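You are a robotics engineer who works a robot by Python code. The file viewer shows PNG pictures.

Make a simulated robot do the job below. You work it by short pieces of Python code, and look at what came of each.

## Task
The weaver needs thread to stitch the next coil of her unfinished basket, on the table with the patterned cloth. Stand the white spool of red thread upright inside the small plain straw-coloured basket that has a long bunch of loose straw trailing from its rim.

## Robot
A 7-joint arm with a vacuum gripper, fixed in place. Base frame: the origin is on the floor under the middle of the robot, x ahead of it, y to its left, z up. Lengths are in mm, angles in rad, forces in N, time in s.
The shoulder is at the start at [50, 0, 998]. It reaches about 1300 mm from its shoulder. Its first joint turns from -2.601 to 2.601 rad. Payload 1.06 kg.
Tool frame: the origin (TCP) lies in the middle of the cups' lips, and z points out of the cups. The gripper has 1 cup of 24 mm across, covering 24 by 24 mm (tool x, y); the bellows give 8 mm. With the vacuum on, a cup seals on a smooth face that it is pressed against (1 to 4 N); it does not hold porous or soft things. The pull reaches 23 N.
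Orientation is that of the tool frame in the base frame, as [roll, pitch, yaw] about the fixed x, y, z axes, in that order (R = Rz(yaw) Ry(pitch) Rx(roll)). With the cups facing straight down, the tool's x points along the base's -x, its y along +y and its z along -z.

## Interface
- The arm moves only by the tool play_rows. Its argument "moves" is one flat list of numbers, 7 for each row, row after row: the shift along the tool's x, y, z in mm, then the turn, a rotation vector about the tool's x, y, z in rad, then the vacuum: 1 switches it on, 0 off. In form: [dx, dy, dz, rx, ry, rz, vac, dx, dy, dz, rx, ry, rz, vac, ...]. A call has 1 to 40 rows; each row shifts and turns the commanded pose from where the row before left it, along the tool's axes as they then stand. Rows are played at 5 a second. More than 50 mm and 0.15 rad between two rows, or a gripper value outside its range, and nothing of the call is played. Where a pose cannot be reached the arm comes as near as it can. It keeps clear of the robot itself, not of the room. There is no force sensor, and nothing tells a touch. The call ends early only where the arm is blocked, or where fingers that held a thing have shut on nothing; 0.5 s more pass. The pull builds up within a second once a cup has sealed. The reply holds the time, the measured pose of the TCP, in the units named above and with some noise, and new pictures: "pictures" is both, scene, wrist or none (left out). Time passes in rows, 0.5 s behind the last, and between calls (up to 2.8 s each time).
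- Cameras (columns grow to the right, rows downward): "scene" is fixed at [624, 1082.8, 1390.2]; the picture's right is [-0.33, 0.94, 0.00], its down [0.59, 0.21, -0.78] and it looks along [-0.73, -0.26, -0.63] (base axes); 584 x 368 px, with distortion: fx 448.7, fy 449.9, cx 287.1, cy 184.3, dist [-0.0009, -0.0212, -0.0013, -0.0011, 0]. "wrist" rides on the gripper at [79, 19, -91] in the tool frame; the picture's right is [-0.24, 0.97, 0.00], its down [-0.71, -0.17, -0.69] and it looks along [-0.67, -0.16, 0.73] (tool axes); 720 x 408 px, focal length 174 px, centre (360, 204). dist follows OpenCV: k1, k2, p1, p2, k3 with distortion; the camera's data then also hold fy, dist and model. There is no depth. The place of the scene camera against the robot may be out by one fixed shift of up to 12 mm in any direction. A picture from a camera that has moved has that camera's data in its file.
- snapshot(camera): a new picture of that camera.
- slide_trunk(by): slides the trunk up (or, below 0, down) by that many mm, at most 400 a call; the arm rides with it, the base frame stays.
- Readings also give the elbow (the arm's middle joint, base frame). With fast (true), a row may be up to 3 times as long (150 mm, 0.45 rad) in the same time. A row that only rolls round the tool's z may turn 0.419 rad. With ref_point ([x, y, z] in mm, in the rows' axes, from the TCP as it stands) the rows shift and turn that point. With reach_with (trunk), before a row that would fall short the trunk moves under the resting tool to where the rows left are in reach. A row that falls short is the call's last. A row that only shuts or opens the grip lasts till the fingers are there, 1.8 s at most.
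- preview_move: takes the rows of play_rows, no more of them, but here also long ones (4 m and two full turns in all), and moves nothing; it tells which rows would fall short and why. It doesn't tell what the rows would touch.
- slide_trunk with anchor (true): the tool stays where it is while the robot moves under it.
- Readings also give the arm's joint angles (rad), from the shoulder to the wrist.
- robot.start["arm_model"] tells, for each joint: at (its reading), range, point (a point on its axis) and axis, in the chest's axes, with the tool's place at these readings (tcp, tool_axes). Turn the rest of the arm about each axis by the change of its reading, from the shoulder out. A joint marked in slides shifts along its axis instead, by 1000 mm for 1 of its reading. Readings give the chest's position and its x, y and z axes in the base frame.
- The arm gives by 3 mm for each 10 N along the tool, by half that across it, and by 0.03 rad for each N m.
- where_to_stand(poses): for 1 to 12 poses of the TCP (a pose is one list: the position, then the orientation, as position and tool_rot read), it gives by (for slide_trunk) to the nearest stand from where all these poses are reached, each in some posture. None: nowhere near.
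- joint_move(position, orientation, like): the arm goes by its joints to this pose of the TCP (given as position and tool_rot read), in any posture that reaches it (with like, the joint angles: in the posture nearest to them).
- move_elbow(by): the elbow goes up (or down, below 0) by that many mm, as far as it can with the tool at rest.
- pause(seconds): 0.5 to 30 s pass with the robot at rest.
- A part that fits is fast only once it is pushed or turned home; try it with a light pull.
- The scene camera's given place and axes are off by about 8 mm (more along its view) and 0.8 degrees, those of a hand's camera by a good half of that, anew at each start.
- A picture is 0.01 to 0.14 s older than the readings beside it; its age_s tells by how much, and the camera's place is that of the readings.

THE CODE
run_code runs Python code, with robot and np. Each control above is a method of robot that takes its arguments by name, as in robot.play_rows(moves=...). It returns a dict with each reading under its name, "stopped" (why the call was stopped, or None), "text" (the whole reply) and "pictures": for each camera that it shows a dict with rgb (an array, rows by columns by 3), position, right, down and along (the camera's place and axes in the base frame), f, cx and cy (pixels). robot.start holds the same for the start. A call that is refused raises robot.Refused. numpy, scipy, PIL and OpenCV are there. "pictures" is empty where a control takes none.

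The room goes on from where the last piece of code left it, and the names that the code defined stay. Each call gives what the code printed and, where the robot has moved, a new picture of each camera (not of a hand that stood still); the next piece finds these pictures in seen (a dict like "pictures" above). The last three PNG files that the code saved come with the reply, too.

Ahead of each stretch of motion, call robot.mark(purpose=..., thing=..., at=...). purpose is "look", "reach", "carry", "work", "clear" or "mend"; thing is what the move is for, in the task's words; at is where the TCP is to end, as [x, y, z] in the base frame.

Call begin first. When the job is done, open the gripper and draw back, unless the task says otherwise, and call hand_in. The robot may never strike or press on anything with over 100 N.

Request:
begin()

```text
The code runs in /workdir/runs/start0.
time: 0.0
position: [-67.2, 755.1, 1108.4]
tool_rot: [3.141, 0.0, -3.14]
joint angles: [-1.726, 1.948, 0.175, 0.168, 0.0, -1.948, 1.726]
elbow: [-53.1, 662.9, 1261.3]
trunk travel left (down, up): [-493.0, 217.0]
chest position: [-0.3, 0.6, 998.5]
chest axes: [[1.0, -0.0002, 0.0001], [0.0002, 1.0, -0.0002], [-0.0001, 0.0002, 1.0]]
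at 0 s; pictures: scene, wrist
```

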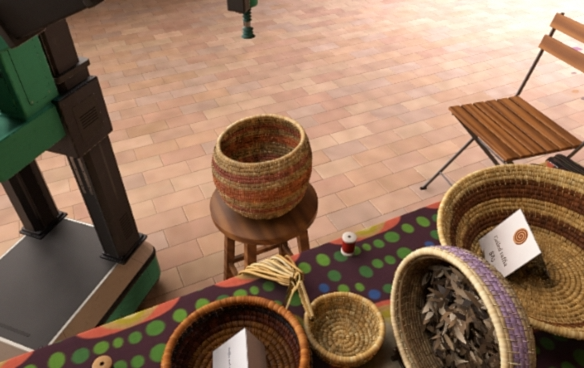

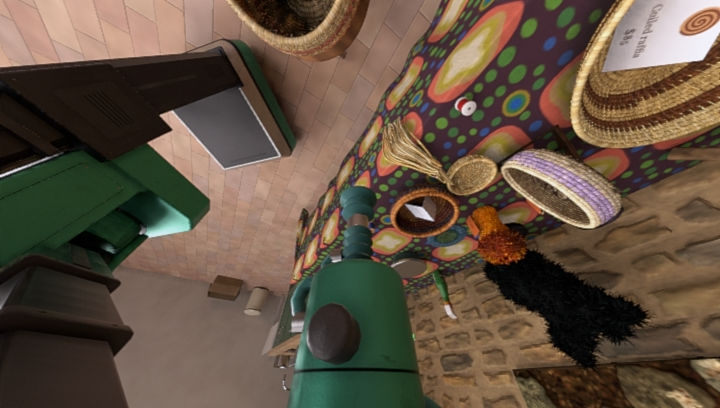

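```python
import numpy as np, cv2
from PIL import Image
s=robot.start
print({k:v for k,v in s.items() if k not in('pictures',)})
for n,p in s['pictures'].items():
    print(n,{k:v for k,v in p.items() if k!='rgb'})
    Image.fromarray(p['rgb']).resize((p['rgb'].shape[1]*2,p['rgb'].shape[0]*2),Image.LANCZOS).save(n+'0.png')
```

```text
{'stopped': None, 'text': 'time: 0.0\nposition: [-67.2, 755.1, 1108.4]\ntool_rot: [3.141, 0.0, -3.14]\njoint angles: [-1.726, 1.948, 0.175, 0.168, 0.0, -1.948, 1.726]\nelbow: [-53.1, 662.9, 1261.3]\ntrunk travel left (down, up): [-493.0, 217.0]\nchest position: [-0.3, 0.6, 998.5]\nchest axes: [[1.0, -0.0002, 0.0001], [0.0002, 1.0, -0.0002], [-0.0001, 0.0002, 1.0]]', 'time': 0.0, 'position': [-67.2, 755.1, 1108.4], 'tool_rot': [3.141, 0.0, -3.14], 'joint angles': [-1.726, 1.948, 0.175, 0.168, 0.0, -1.948, 1.726], 'elbow': [-53.1, 662.9, 1261.3], 'trunk travel left (down, up)': [-493.0, 217.0], 'chest position': [-0.3, 0.6, 998.5], 'chest axes': [[1.0, -0.0002, 0.0001], [0.0002, 1.0, -0.0002], [-0.0001, 0.0002, 1.0]], 'arm_model': {'at': [-1.72613, 1.94849, 0.17401, 0.16755, 0.0, -1.94849, 1.72631], 'range': [[-2.56563, 2.56563], [0.66323, 2.40855], [0.0, 0.31416], [0.0, 0.31416], [-2.86234, 2.86234], [-2.00713, 2.00713], [-3.00197, 3.00197]], 'point': [[50.1, -0.2, -129.9], [50.1, -0.2, 0.1], [-26.7, 490.2, 197.1], [-53.7, 662.4, 266.3], [-53.7, 662.4, 266.3], [-68.1, 754.3, 303.2], [-68.1, 754.3, 238.2]], 'axis': [[-0.0001, 0.0002, -1.0], [0.988, 0.1547, 0.0], [-0.1438, 0.9182, 0.369], [-0.1438, 0.9182, 0.369], [-0.1438, 0.9182, 0.369], [0.988, 0.1547, 0.0], [0.0, 0.0002, -1.0]], 'slides': [False, False, True, True, False, False, False], 'tcp': [-68.1, 754.3, 110.2], 'tool_axes': [[-1.0, 0.0002, 0.0], [0.0002, 1.0, 0.0002], [0.0, 0.0002, -1.0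]]}}
scene {'position': array([ 624. , 1082.8, 1390.2]), 'right': array([-0.3343,  0.9425,  0.    ]), 'down': array([ 0.5934,  0.2105, -0.7769]), 'along': array([-0.7322, -0.2597, -0.6297]), 'f': 448.7, 'cx': 287.1, 'cy': 184.3, 'fy': 449.9, 'dist': array([-0.0009, -0.0212, -0.0013, -0.0011,  0.    ]), 'model': 'radial', 'age_s': 0.042}
wrist {'position': array([-146.9,  775. , 1199.4]), 'right': array([ 2.355e-01,  9.718e-01, -5.000e-04]), 'down': array([ 0.7083, -0.1712,  0.6848]), 'along': array([ 0.6654, -0.1617, -0.7287]), 'f': 174.1, 'cx': 360.0, 'cy': 204.0, 'age_s': 0.044}
at 0 s; pictures: scene0.png, wrist0.png
```

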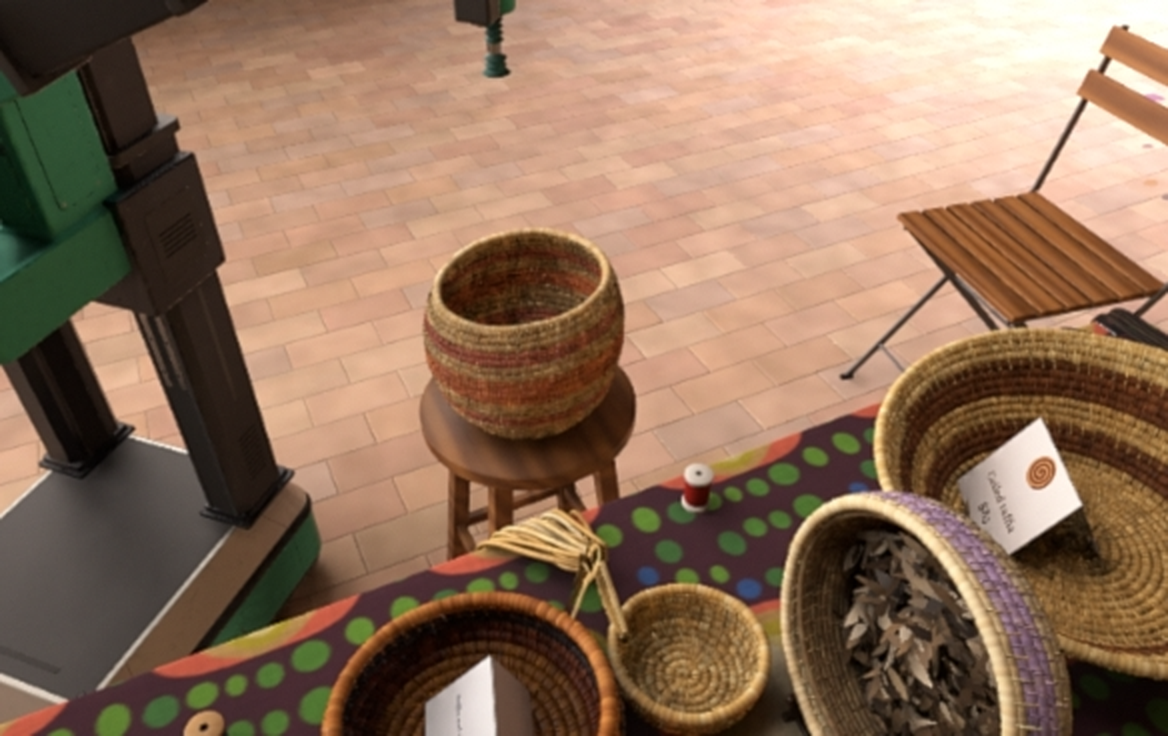

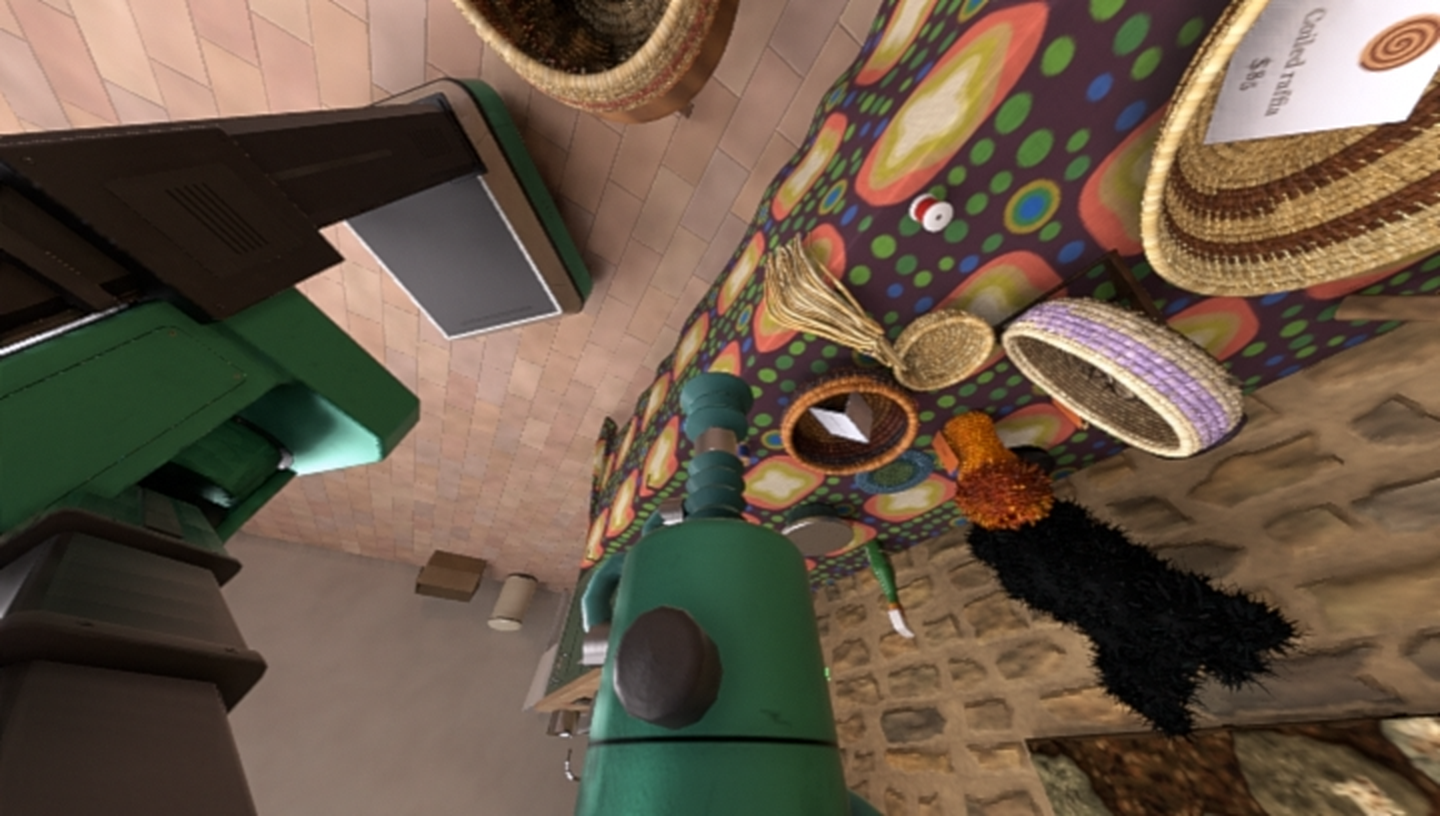

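```python
S=s['pictures']['scene'];W=s['pictures']['wrist']
from PIL import ImageDraw
def crop(p,box,k,name,grid=10):
    im=Image.fromarray(p['rgb']).crop(box).resize(((box[2]-box[0])*k,(box[3]-box[1])*k),Image.BICUBIC)
    d=ImageDraw.Draw(im)
    for x in range((box[0]//grid+1)*grid,box[2],grid):
        X=(x-box[0]+.5)*k; d.line([X,0,X,8],fill='cyan'); d.text((X+2,8),str(x),fill='cyan')
    for y in range((box[1]//grid+1)*grid,box[3],grid):
        Y=(y-box[1]+.5)*k; d.line([0,Y,8,Y],fill='cyan'); d.text((10,Y-5),str(y),fill='cyan')
    im.save(name)
def ray(p,u,v):
    if 'dist' in p:
        K=np.array([[p['f'],0,p['cx']],[0,p['fy'],p['cy']],[0,0,1]])
        x,y=cv2.undistortPoints(np.array([[[u,v]]],float),K,np.array(p['dist']))[0,0]
    else: x=(u-p['cx'])/p['f'];y=(v-p['cy'])/p['f']
    d=np.array(p['along'])+x*np.array(p['right'])+y*np.array(p['down'])
    return np.array(p['position'],float),d/np.linalg.norm(d)
def proj(p,P):
    q=np.asarray(P,float)-p['position'];c=np.stack([q@p['right'],q@p['down'],q@p['along']],-1)
    if 'dist' in p:
        K=np.array([[p['f'],0,p['cx']],[0,p['fy'],p['cy']],[0,0,1]])
        return cv2.projectPoints(c.reshape(-1,3),np.zeros(3),np.zeros(3),K,np.array(p['dist']))[0].reshape(c.shape[:-1]+(2,))
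    return np.stack([p['cx']+p['f']*c[...,0]/c[...,2],p['cy']+p['f']*c[...,1]/c[...,2]],-1)
def tri(rs):
    A=np.zeros((3,3));b=np.zeros(3)
    for o,d in rs:
        M=np.eye(3)-np.outer(d,d);A+=M;b+=M@o
    P=np.linalg.solve(A,b)
    return P,[np.linalg.norm(np.cross(P-o,d)) for o,d in rs]
def onz(p,u,v,z):
    o,d=ray(p,u,v);return o+d*(z-o[2])/d[2]
crop(S,(280,215,420,368),7,'a.png')
crop(W,(420,80,540,210),8,'b.png')
crop(S,(215,0,285,50),10,'c.png')
print(proj(S,s['position']),proj(W,s['position']))
```

```text
[241.59895885  31.82327529] [359.25569717 200.50781241]
at 0 s; pictures: a.png, b.png, c.png
```

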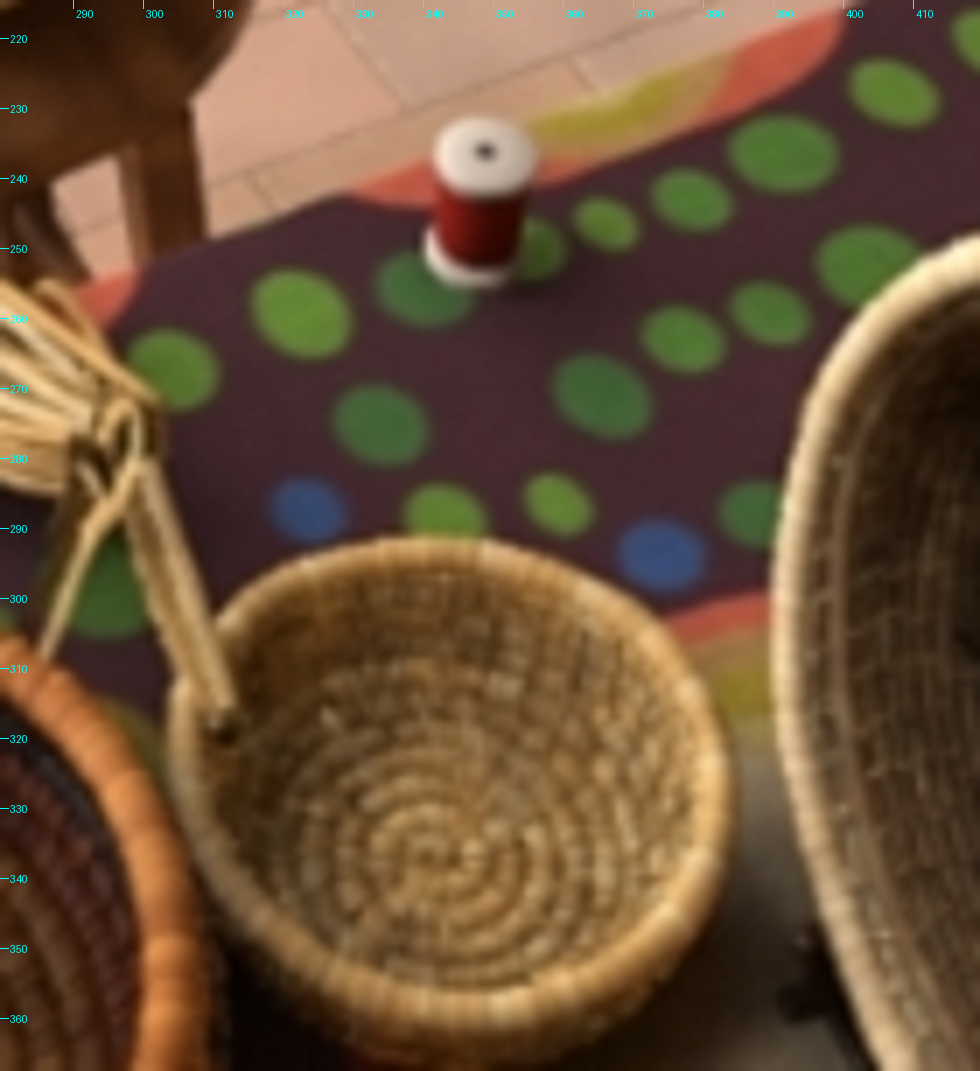

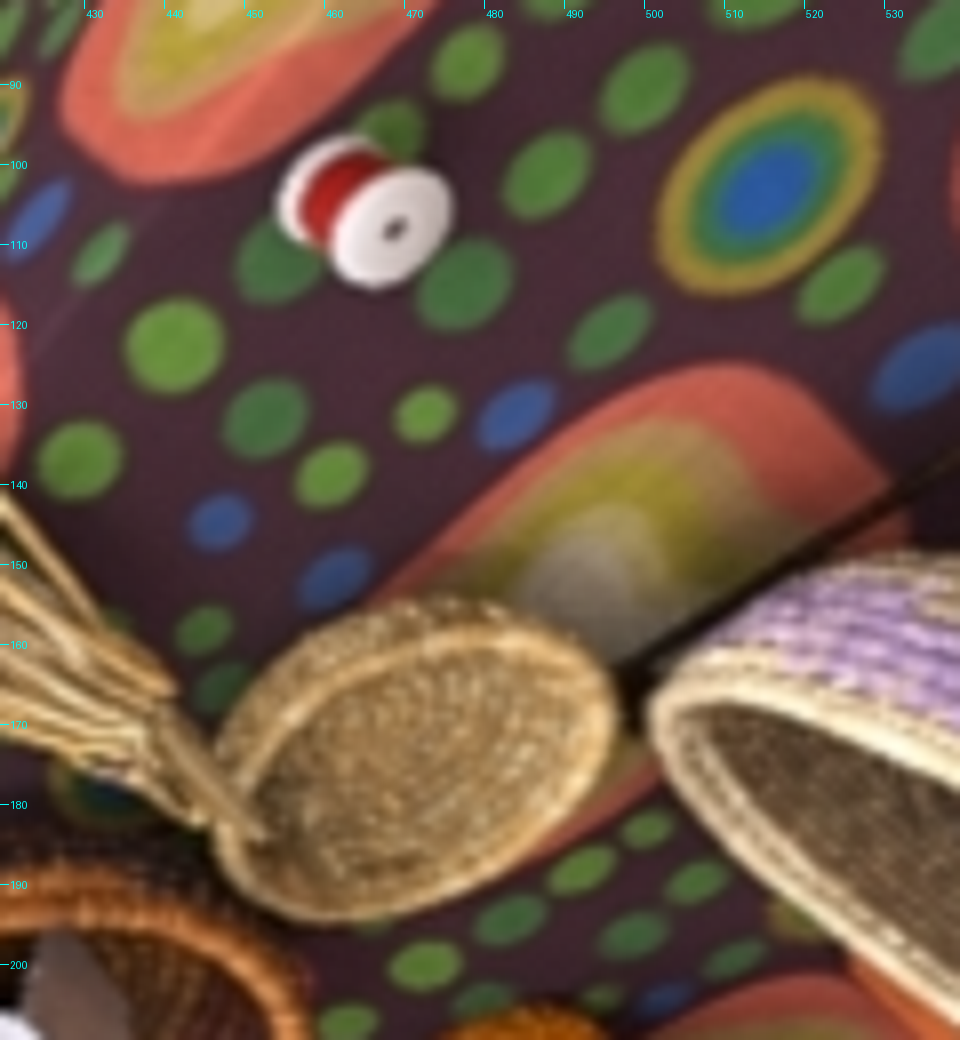

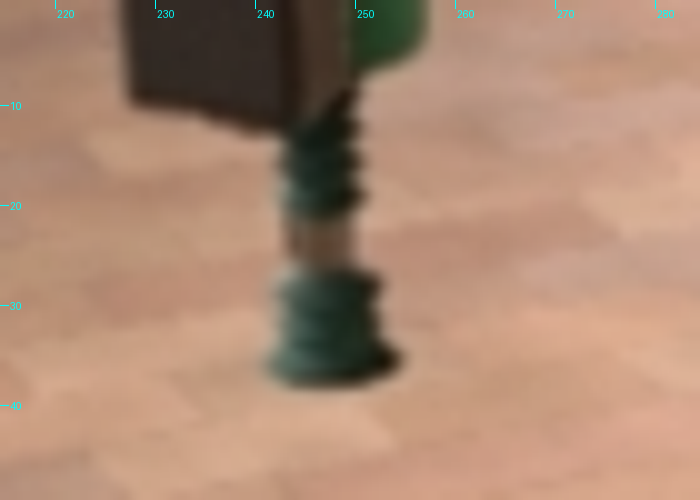

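```python
m={'spool':((349,236.2),(468.8,108.1)),'g1':((322.7,259.4),(441.2,122.6)),'g2':((304.3,267.3),(429.5,137)),'g3':((333.8,275.2),(452.6,131.8)),
'b1':((323.6,287.4),(446.9,144.7)),'g4':((359.3,286.6),(472.7,131.1)),'b2':((374.1,293.8),(484,131.3)),'g5':((365.5,271.1),(477.5,115)),
'g6':((377.1,263.1),(487.8,101.2)),'g7':((389.4,259.3),(500,90.6)),'g8':((366,246.6),(478,87.3)),'rimc':((344.5,326),(472,175.5))}
for k,(a,b) in m.items():
    P,e=tri([ray(S,*a),ray(W,*b)]);print(k,P.round(1),np.round(e,1))
crop(W,(325,175,395,275),10,'a.png')
crop(W,(440,85,490,125),20,'b.png',5)
crop(S,(330,222,370,262),20,'c.png',5)
```

```text
spool [ 15.5 988.6 770.6] [4.3 4.3]
g1 [ 51.2 947.4 727.3] [5.4 5.4]
g2 [ 82.4 919.3 728. ] [5.9 5.9]
g3 [ 82.6 978.3 728.4] [5.2 5.2]
b1 [116.4 967.4 728.5] [5.8 5.8]
g4 [  93.3 1029.6  728.9] [4.8 4.8]
b2 [ 100.7 1058.5  729.5] [4.6 4.6]
g5 [  53.5 1033.2  728.8] [4.4 4.4]
g6 [  26.4 1050.5  728.6] [4.1 4.1]
g7 [   9.4 1071.6  729.2] [3.8 3.8]
g8 [  -9.3 1021.6  728.4] [4. 4.]
rimc [ 209.5 1028.7  770.8] [3.2 3.2]
at 0 s; pictures: a.png, b.png, c.png
```

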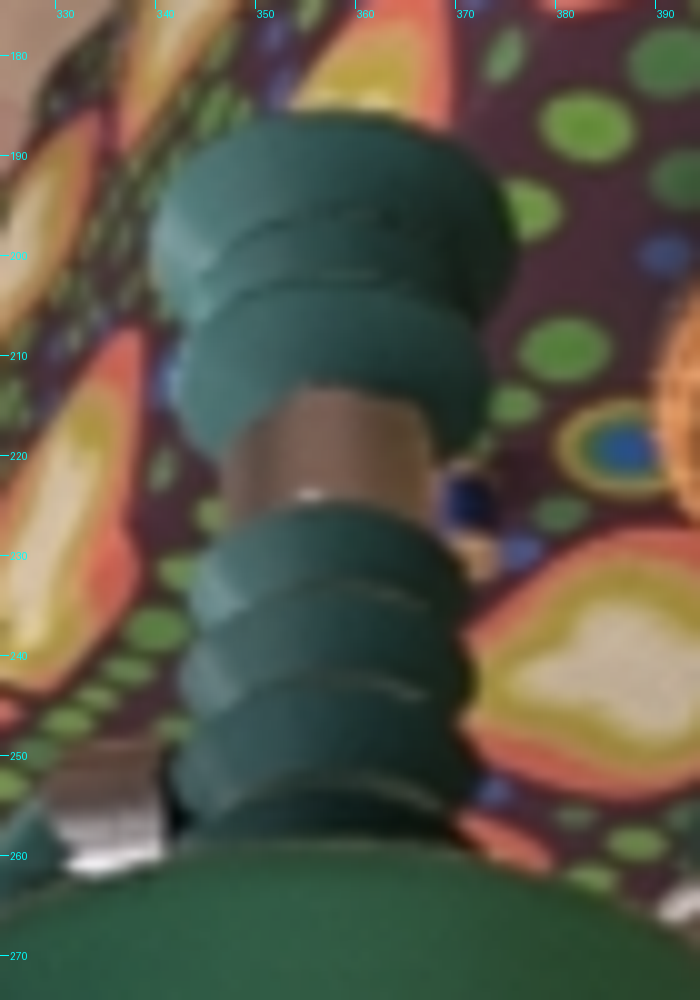

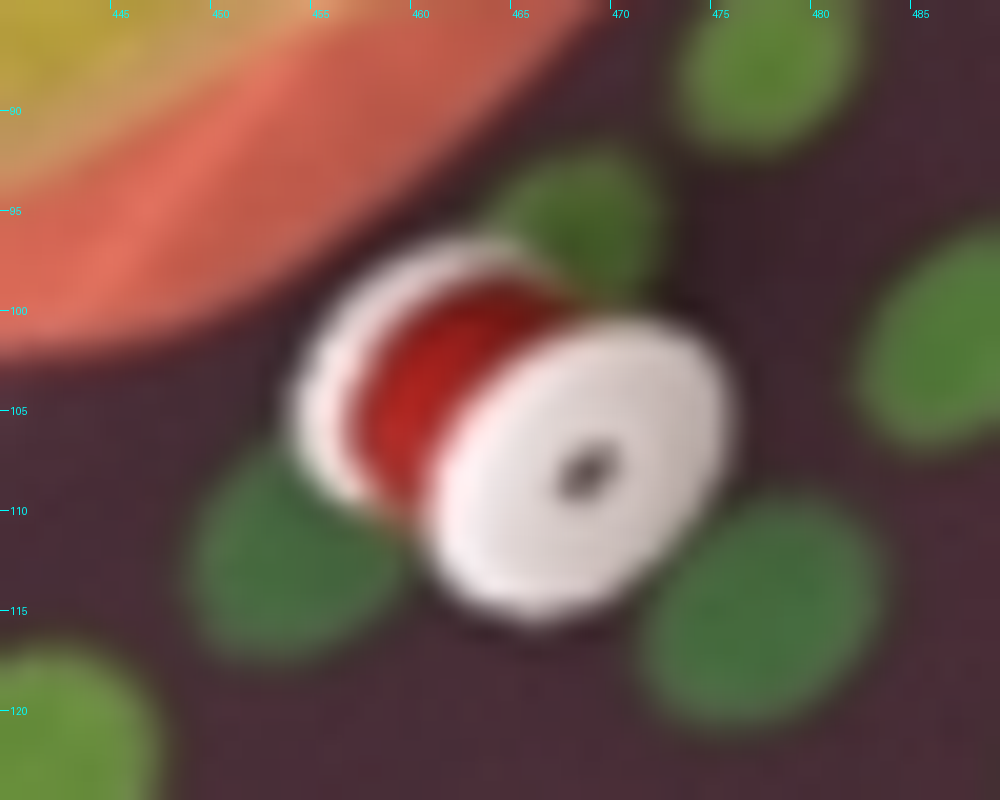

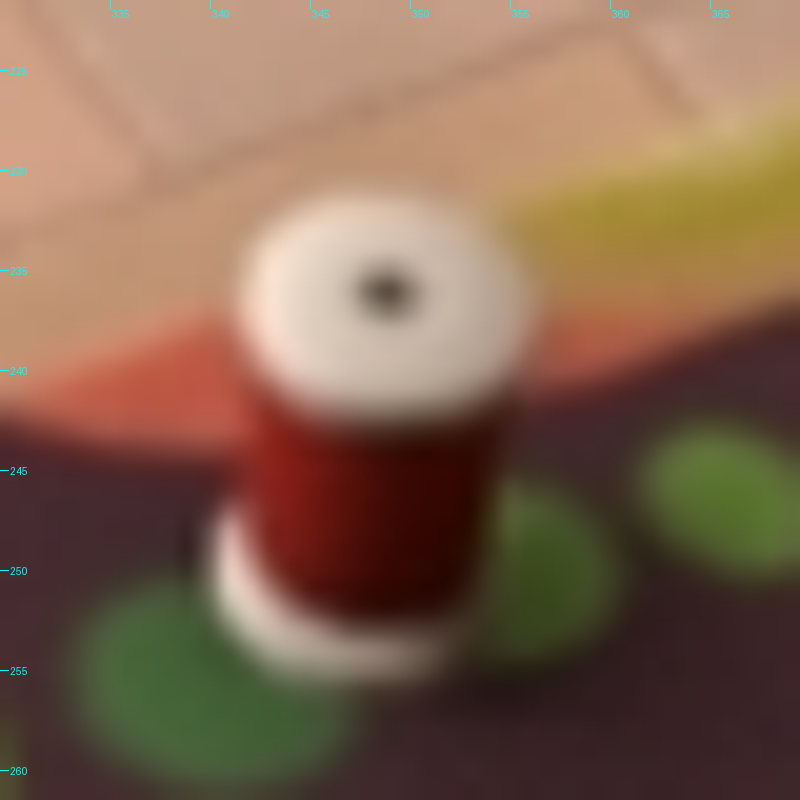

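```python
crop(S,(380,230,550,368),6,'a.png')
crop(W,(485,115,635,240),7,'b.png')
ss=[robot.snapshot(camera='scene') for i in range(4)]
ww=[robot.snapshot(camera='wrist') for i in range(4)]
print(ss[0].keys()); print(ss[0]['text'])
for w in ww: print({k:v for k,v in w['pictures']['wrist'].items() if k!='rgb'})
```

```text
dict_keys(['stopped', 'text', 'taken', 'pictures'])
taken
{'position': array([-146.9,  775. , 1199.4]), 'right': array([ 2.355e-01,  9.718e-01, -5.000e-04]), 'down': array([ 0.7083, -0.1712,  0.6848]), 'along': array([ 0.6654, -0.1617, -0.7287]), 'f': 174.1, 'cx': 360.0, 'cy': 204.0, 'age_s': 0.044}
{'position': array([-146.9,  775. , 1199.4]), 'right': array([ 2.355e-01,  9.718e-01, -5.000e-04]), 'down': array([ 0.7083, -0.1712,  0.6848]), 'along': array([ 0.6654, -0.1617, -0.7287]), 'f': 174.1, 'cx': 360.0, 'cy': 204.0, 'age_s': 0.044}
{'position': array([-146.9,  775. , 1199.4]), 'right': array([ 2.355e-01,  9.718e-01, -5.000e-04]), 'down': array([ 0.7083, -0.1712,  0.6848]), 'along': array([ 0.6654, -0.1617, -0.7287]), 'f': 174.1, 'cx': 360.0, 'cy': 204.0, 'age_s': 0.044}
{'position': array([-146.9,  775. , 1199.4]), 'right': array([ 2.355e-01,  9.718e-01, -5.000e-04]), 'down': array([ 0.7083, -0.1712,  0.6848]), 'along': array([ 0.6654, -0.1617, -0.7287]), 'f': 174.1, 'cx': 360.0, 'cy': 204.0, 'age_s': 0.044}
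at 0 s; pictures: a.png, b.png
```

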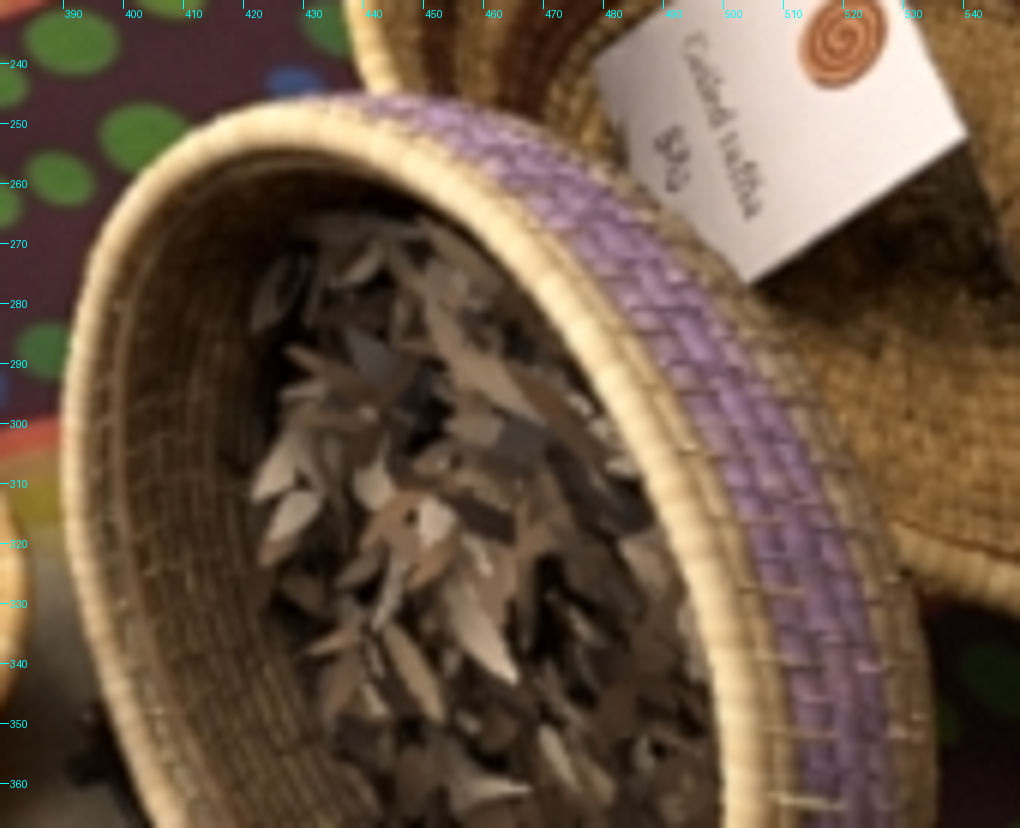

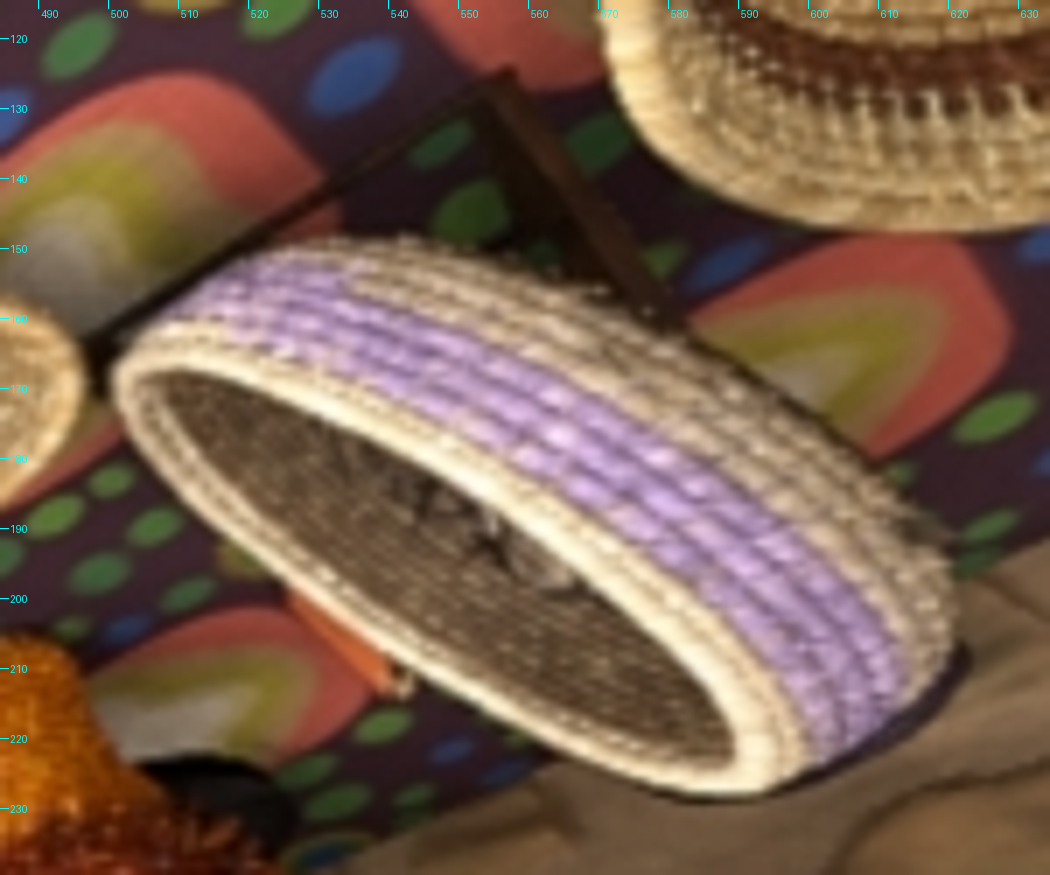

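```python
from scipy.optimize import least_squares
from scipy.spatial.transform import Rotation as Rot
def circ(c,n,r,N=360):
    n=n/np.linalg.norm(n);a=np.cross(n,[1,0,0]);a/=np.linalg.norm(a);b=np.cross(n,a)
    t=np.linspace(0,2*np.pi,N,endpoint=False)[:,None]
    return c+r*(np.cos(t)*a+np.sin(t)*b)
def dcurve(C,pts):
    pts=np.array(pts,float);A=C;B=np.roll(C,-1,0);d=B-A
    t=np.clip(((pts[:,None]-A)*d).sum(-1)/(d*d).sum(-1),0,1)
    return np.linalg.norm(pts[:,None]-(A+t[...,None]*d),axis=-1).min(1)
def nv(a,e): return np.array([np.cos(a)*np.cos(e),np.sin(a)*np.cos(e),np.sin(e)])
ps=[(392,310),(394,280),(403,260),(427,250.5),(450,257),(470,277),(488,307),(500,340),(503,362),(397,340),(406,364)]
pw=[(502.5,170),(510,165),(530,170.5),(555,183),(580,203),(592,221),(587,226),(560,218),(535,204),(512,185)]
def f(x):
    C=circ(x[:3],nv(x[3],x[4]),x[5]);return np.r_[dcurve(proj(S,C),ps),dcurve(proj(W,C),pw)]
r=least_squares(f,[230,1150,850,-1.57,0.4,110]);print(r.x.round(2),r.fun.round(1))
Cp=circ(r.x[:3],nv(*r.x[3:5]),r.x[5],24);print(Cp.round(0))
rs=[(344,293.5),(365,298),(379,313),(382,328),(376,345),(362,356),(345,358.5),(325,352),(310,337),(305.5,322),(313,303),(326,295.5)]
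rw=[(478,159),(490,161),(495,169),(490,179),(477,189),(462,193),(451,190),(448.5,183),(454,171),(465,162.5)]
def f(x):
    C=circ(x[:3],np.array([0,0,1.]),x[3]);return np.r_[dcurve(proj(S,C),rs),dcurve(proj(W,C),rw)]
r=least_squares(f,[210,1029,770,60]);print(r.x.round(2),r.fun.round(1))
print(onz(S,341.5,337,736))
print(robot.where_to_stand(poses=[[15,989,770,np.pi,0,np.pi],[210,1029,775,np.pi,0,np.pi],[210,1029,870,np.pi,0,np.pi]]))
Rt=Rot.from_euler('xyz',s['tool_rot']).as_matrix()
pts=[s['position'],[15,989,830],[15,989,768],[15,989,850],[210,1029,850],[210,1029,775]]
mv=[]
for a,b in zip(pts[:-1],pts[1:]): mv+=list(Rt.T@(np.array(b)-a))+[0,0,0,0]
print(robot.preview_move(moves=[float(x) for x in mv]))
# stool basket
print(tri([ray(S,262,138),ray(W,290,-15)]))
```

```text
[ 2.38650e+02  1.15826e+03  8.60860e+02 -9.40000e-01  1.80000e-01
  1.10660e+02] [0.5 1.2 2.1 0.7 0.  1.  0.7 1.  1.5 1.7 3.1 2.2 0.8 0.2 1.8 1.  2.4 2.8
 0.7 2.6 3. ]
[[ 239. 1183.  969.]
 [ 215. 1166.  969.]
 [ 193. 1148.  961.]
 [ 175. 1132.  947.]
 [ 160. 1117.  927.]
 [ 151. 1104.  902.]
 [ 148. 1096.  875.]
 [ 151. 1092.  847.]
 [ 160. 1092.  819.]
 [ 175. 1097.  795.]
 [ 193. 1106.  775.]
 [ 215. 1118.  760.]
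 [ 239. 1134.  753.]
 [ 262. 1151.  753.]
 [ 284. 1168.  760.]
 [ 303. 1185.  775.]
 [ 317. 1200.  795.]
 [ 326. 1212.  819.]
 [ 329. 1221.  847.]
 [ 326. 1225.  875.]
 [ 317. 1225.  903.]
 [ 303. 1220.  927.]
 [ 284. 1211.  947.]
 [ 262. 1198.  961.]]
[ 208.01 1027.66  776.51   59.88] [1.  2.  2.1 1.2 0.4 0.4 0.2 1.2 1.7 1.2 0.6 1.1 1.4 3.  2.3 1.7 0.5 1.3
 3.8 3.4 1.7 0.4]
[ 206.1300406  1029.00319729  736.        ]
{'stopped': None, 'text': 'by: None', 'by': None, 'pictures': {}}
{'stopped': None, 'text': 'every row is in reach', 'every row is in reach': '', 'pictures': {}}
(array([-235.13396784,  698.43963453,  779.31633443]), [np.float64(12.882961719379116), np.float64(12.882961719379253)])
at 0 s; pictures: scene, wrist
```

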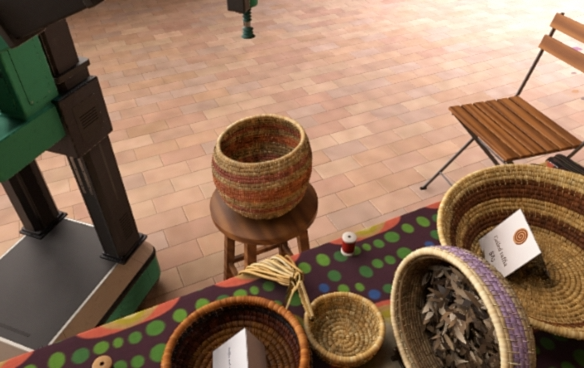

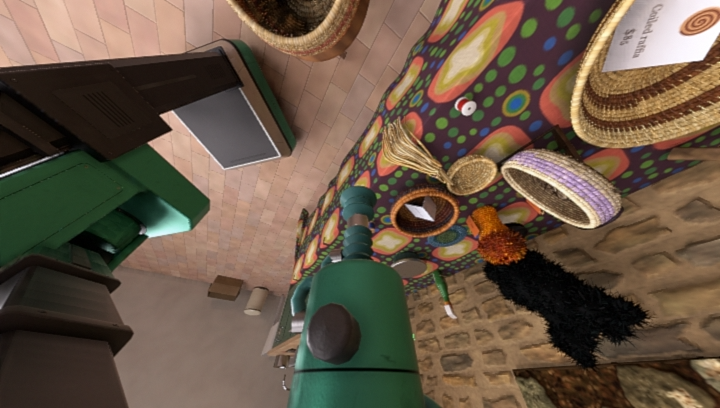

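```python
def avg(lst,n):
    p=dict(lst[0]['pictures'][n]);p['rgb']=np.mean([x['pictures'][n]['rgb'].astype(float) for x in lst],0).round().astype(np.uint8);return p
S0=avg(ss,'scene');W0=avg(ww,'wrist')
def corr(p,x):
    M=np.stack([p['right'],p['down'],p['along']],1)
    U,_,Vt=np.linalg.svd(M);M=U@Vt
    q=dict(p);q['position']=p['position']+M@x[:3];M2=M@Rot.from_rotvec(x[3:6]).as_matrix()
    q['right'],q['down'],q['along']=M2.T;return q
keys=[k for k in m if k!='rimc']
def f(x):
    Sx=corr(S,x[:6]);Wx=corr(W,x[6:12]);P=x[13:].reshape(-1,3);r=[]
    for k,p in zip(keys,P):
        r+=list((proj(Sx,p)-m[k][0])/.4)+list((proj(Wx,p)-m[k][1])/.4)
        if k!='spool': r.append((p[2]-x[12])/.3)
    r+=list((proj(Sx,s['position'])-[248,35.6])/.7)+list((proj(Wx,s['position'])-[358,199.8])/.7)
    r+=list(x[:3]/[7,7,9])+list(x[3:6]/.009)+list(x[6:9]/[2.5,2.5,4])+list(x[9:12]/.005)
    return np.array(r)
x0=np.r_[np.zeros(12),728,np.concatenate([tri([ray(S,*m[k][0]),ray(W,*m[k][1])])[0] for k in keys])]
r=least_squares(f,x0,x_scale='jac');cov=np.linalg.inv(r.jac.T@r.jac)
print(r.x[:16].round(3),np.sqrt(np.diag(cov))[:16].round(3),r.cost)
def Rz(a): return Rot.from_rotvec([0,0,a]).as_matrix()
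R0=np.diag([-1.,1,-1])
def rows(p0,Rs,way,vac):
    mv=[];p=np.array(p0,float);R=Rs
    for i,(q,Q) in enumerate(way):
        v=vac[i] if hasattr(vac,'__len__') else vac
        mv+=list(R.T@(np.array(q)-p))+list(Rot.from_matrix(R.T@Q).as_rotvec())+[v];p=np.array(q,float);R=Q
    return [float(x) for x in mv]
def bez(cp,n):
    cp=np.array(cp,float);t=np.linspace(0,1,500)[:,None]
    C=(1-t)**3*cp[0]+3*(1-t)**2*t*cp[1]+3*(1-t)*t*t*cp[2]+t**3*cp[3]
    L=np.r_[0,np.cumsum(np.linalg.norm(np.diff(C,axis=0),axis=1))]
    u=np.arange(1,n+1)/n;e=3*u**2-2*u**3
    return np.stack([np.interp(e*L[-1],L,C[:,i]) for i in range(3)],1),e
sp=r.x[13:16]
p0=np.array(s['position']);p1=sp+[0,0,45]
P,e=bez([p0,p0+(p1-p0)*[.4,.4,.2],p1+[0,0,110],p1],14)
YAW=np.radians(45)
way=[(p,Rz(YAW*k)@R0) for p,k in zip(P,e)]
mv=rows(p0,Rt,way,0);print(np.array(mv).reshape(-1,7).round(2));print(robot.preview_move(moves=mv))
```

```text
[-8.54100e+00 -2.96500e+00 -5.16700e+00  2.00000e-03 -4.00000e-03
  5.00000e-03  6.85000e-01  1.88000e-01  2.94600e+00 -2.00000e-03
  1.00000e-03 -4.00000e-03  7.32655e+02  1.62920e+01  9.80809e+02
  7.75272e+02] [4.586e+00 5.156e+00 8.385e+00 6.000e-03 6.000e-03 5.000e-03 7.010e-01
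 7.030e-01 3.103e+00 4.000e-03 4.000e-03 4.000e-03 4.672e+00 2.522e+00
 2.865e+00 4.209e+00] 3.299526521033957
[[-1.690e+00  4.540e+00  2.930e+00  0.000e+00  0.000e+00 -1.000e-02
   0.000e+00]
 [-4.810e+00  1.256e+01  8.420e+00  0.000e+00  0.000e+00 -3.000e-02
   0.000e+00]
 [-7.860e+00  1.871e+01  1.348e+01  0.000e+00  0.000e+00 -5.000e-02
   0.000e+00]
 [-1.096e+01  2.285e+01  1.814e+01  0.000e+00  0.000e+00 -6.000e-02
   0.000e+00]
 [-1.396e+01  2.495e+01  2.232e+01  0.000e+00  0.000e+00 -7.000e-02
   0.000e+00]
 [-1.654e+01  2.507e+01  2.591e+01  0.000e+00  0.000e+00 -8.000e-02
   0.000e+00]
 [-1.827e+01  2.338e+01  2.882e+01  0.000e+00  0.000e+00 -8.000e-02
   0.000e+00]
 [-1.869e+01  2.018e+01  3.089e+01  0.000e+00  0.000e+00 -8.000e-02
   0.000e+00]
 [-1.741e+01  1.591e+01  3.188e+01  0.000e+00  0.000e+00 -8.000e-02
   0.000e+00]
 [-1.431e+01  1.111e+01  3.139e+01  0.000e+00  0.000e+00 -7.000e-02
   0.000e+00]
 [-9.780e+00  6.500e+00  2.884e+01  0.000e+00  0.000e+00 -6.000e-02
   0.000e+00]
 [-4.950e+00  2.860e+00  2.367e+01  0.000e+00  0.000e+00 -5.000e-02
   0.000e+00]
 [-1.450e+00  7.500e-01  1.578e+01  0.000e+00  0.000e+00 -3.000e-02
   0.000e+00]
 [-1.100e-01  5.000e-02  5.670e+00  0.000e+00  0.000e+00 -1.000e-02
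   0.000e+00]]
{'stopped': None, 'text': 'every row is in reach', 'every row is in reach': '', 'pictures': {}}
at 0 s; pictures: scene, wrist
```

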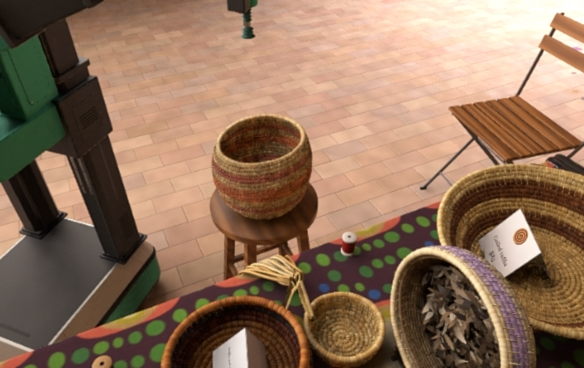

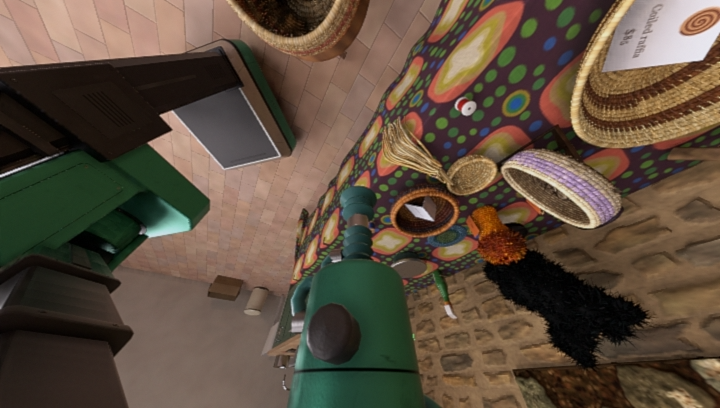

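```python
robot.mark(purpose='reach',thing='white spool of red thread',at=[float(v) for v in sp.round(0)])
r1=robot.play_rows(moves=mv,pictures='both');print(r1['text'])
cmd=p1.copy();Rc=Rz(YAW)@R0
S1=avg([robot.snapshot(camera='scene') for i in range(4)],'scene');W1=avg([robot.snapshot(camera='wrist') for i in range(4)],'wrist')
print({k:v for k,v in W1.items() if k!='rgb'})
crop(S1,(320,185,385,265),12,'a.png',5)
crop(W1,(320,130,400,230),10,'b.png',5)
crop(W1,(200,60,560,330),4,'c.png',20)
```

```text
time: 3.4
position: [15.9, 980.3, 820.1]
tool_rot: [-3.137, -0.002, -2.359]
joint angles: [-1.604, 1.587, 0.255, 0.248, -0.002, -1.59, 0.82]
elbow: [20.6, 883.1, 1012.8]
joints allow a turn about the tool's z of: [2.094, -3.84]
trunk travel left (down, up): [-493.0, 217.0]
chest position: [-0.3, 0.6, 998.5]
chest axes: [[1.0, 0.0, 0.0001], [0.0, 1.0, -0.0002], [-0.0001, 0.0002, 1.0]]
{'position': array([-51.8, 941.2, 911.9]), 'right': array([-0.5209,  0.8536, -0.0056]), 'down': array([0.6195, 0.3826, 0.6855]), 'along': array([ 0.5872,  0.3536, -0.7281]), 'f': 174.1, 'cx': 360.0, 'cy': 204.0, 'age_s': 0.049}
at 3 s; pictures: scene, wrist, a.png, b.png, c.png
```

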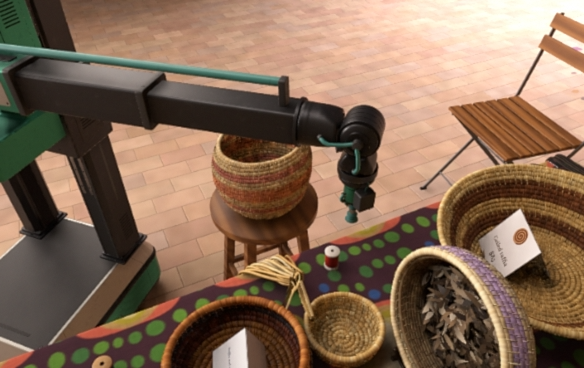

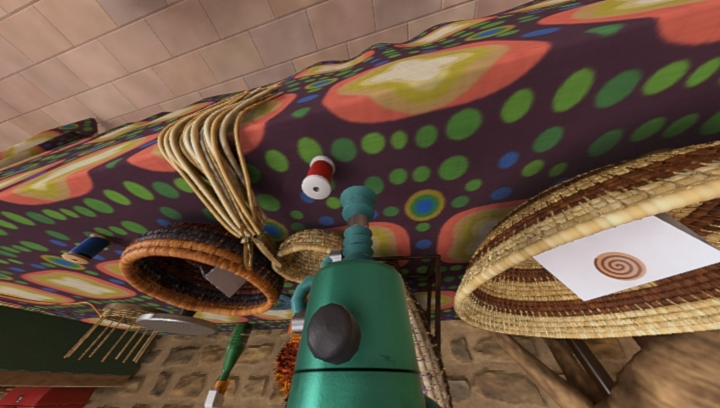

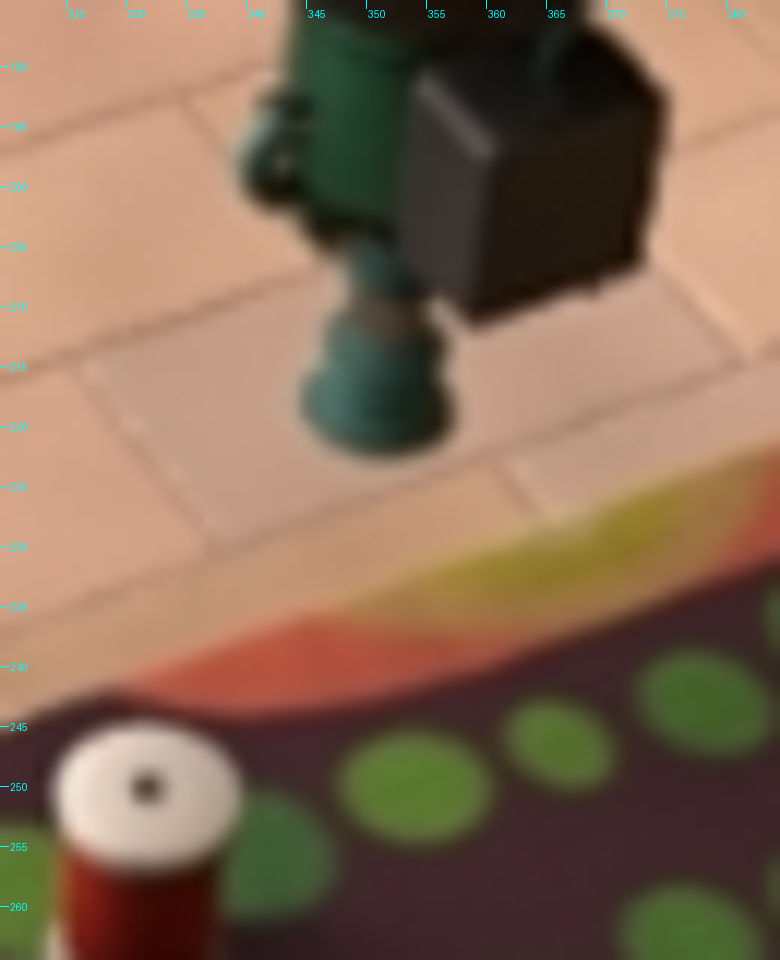

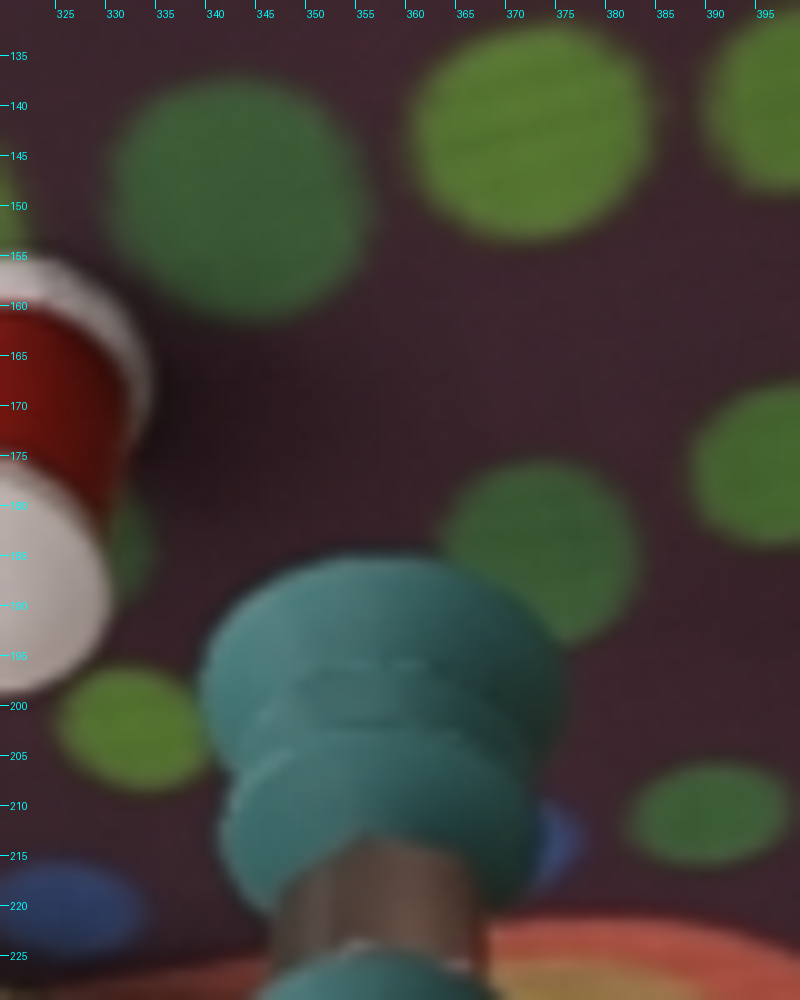

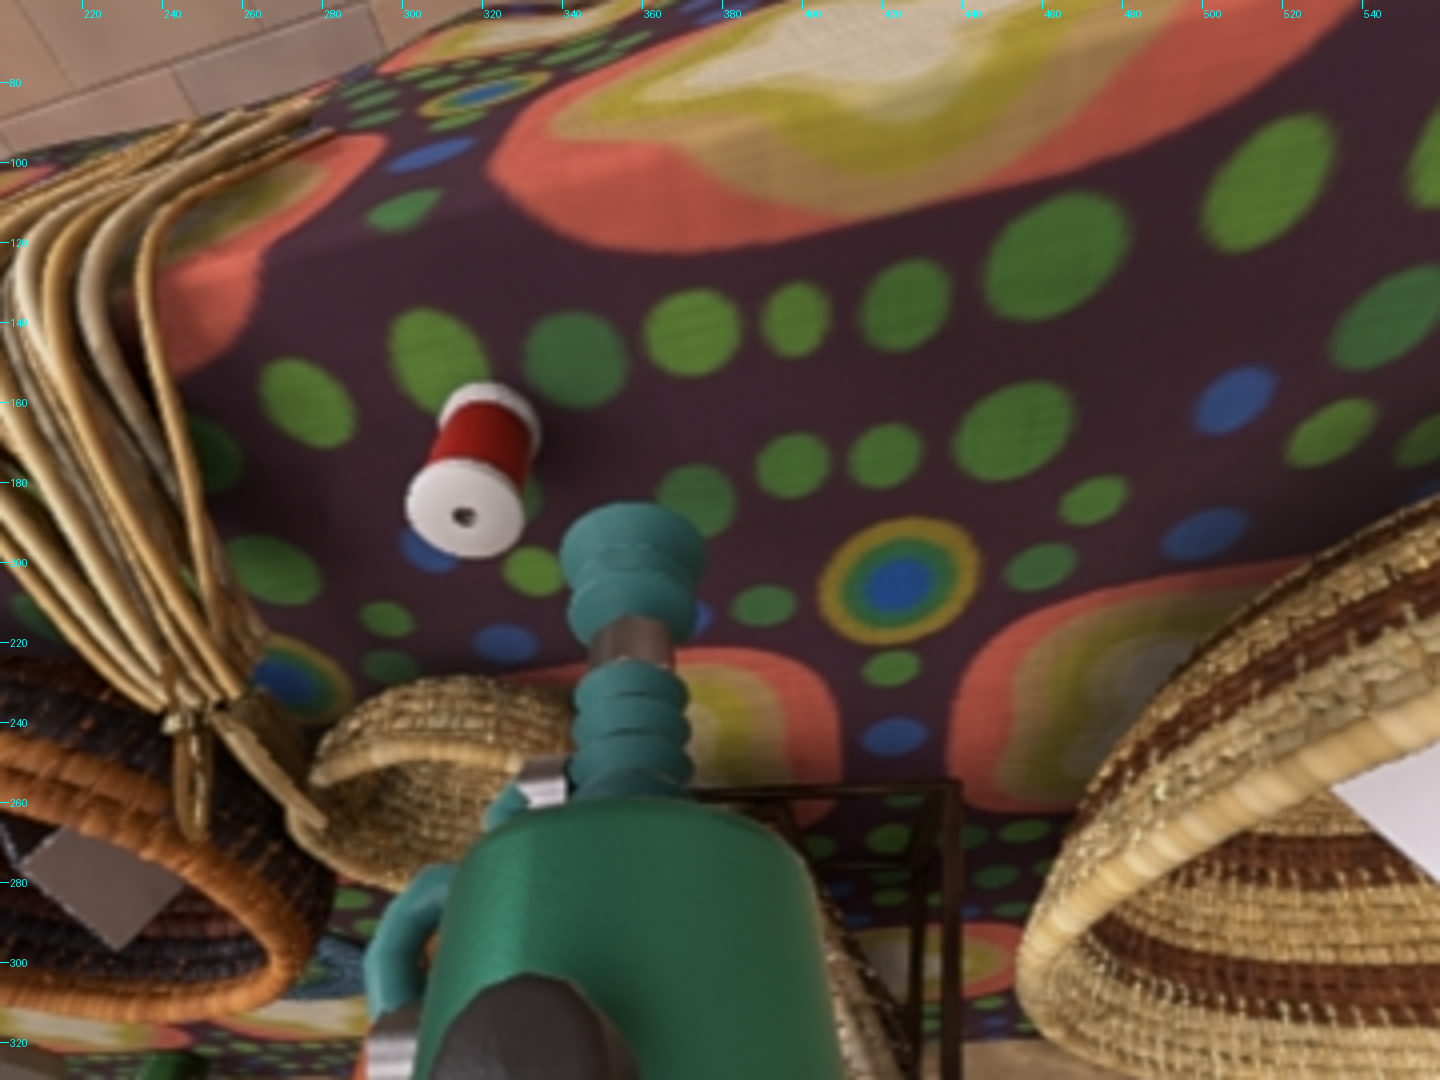

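```python
def dark(p,u,v,r=3):
    g=p['rgb'].astype(float).mean(2);u0=int(round(u));v0=int(round(v))
    a=g[v0-r:v0+r+1,u0-r:u0+r+1];w=np.clip(np.median(np.r_[a[0],a[-1],a[:,0],a[:,-1]])-12-a,0,None)
    yy,xx=np.mgrid[-r:r+1,-r:r+1];return np.array([u0+(w*xx).sum()/w.sum(),v0+(w*yy).sum()/w.sum()])
for p in (r1['pictures']['scene'],S1,seen['scene'],robot.snapshot(camera='scene')['pictures']['scene']): print(dark(p,331.7,250))
for p in (r1['pictures']['wrist'],W1,seen['wrist']): print(dark(p,315.5,188.5,5),p['position'])
print(dark(S0,349,236))
d=np.abs(S1['rgb'].astype(int)-S0['rgb']).max(2).clip(0,85)*3
Image.fromarray(d.astype(np.uint8)).resize((1168,736)).save('a.png')
crop(W1,(290,145,385,230),11,'b.png',5)
crop(S1,(310,205,370,280),13,'c.png',5)
```

```text
[332.01652387 250.21909425]
[332.        250.2271313]
[332.00615764 250.22475369]
[332.01092233 250.22845874]
[315.54785885 188.71038331] [-51.8 941.2 911.9]
[315.53294975 188.70103567] [-51.8 941.2 911.9]
[315.52272727 188.69277885] [-51.8 941.2 911.9]
[349.02901628 236.20948337]
at 3 s; pictures: a.png, b.png, c.png
```

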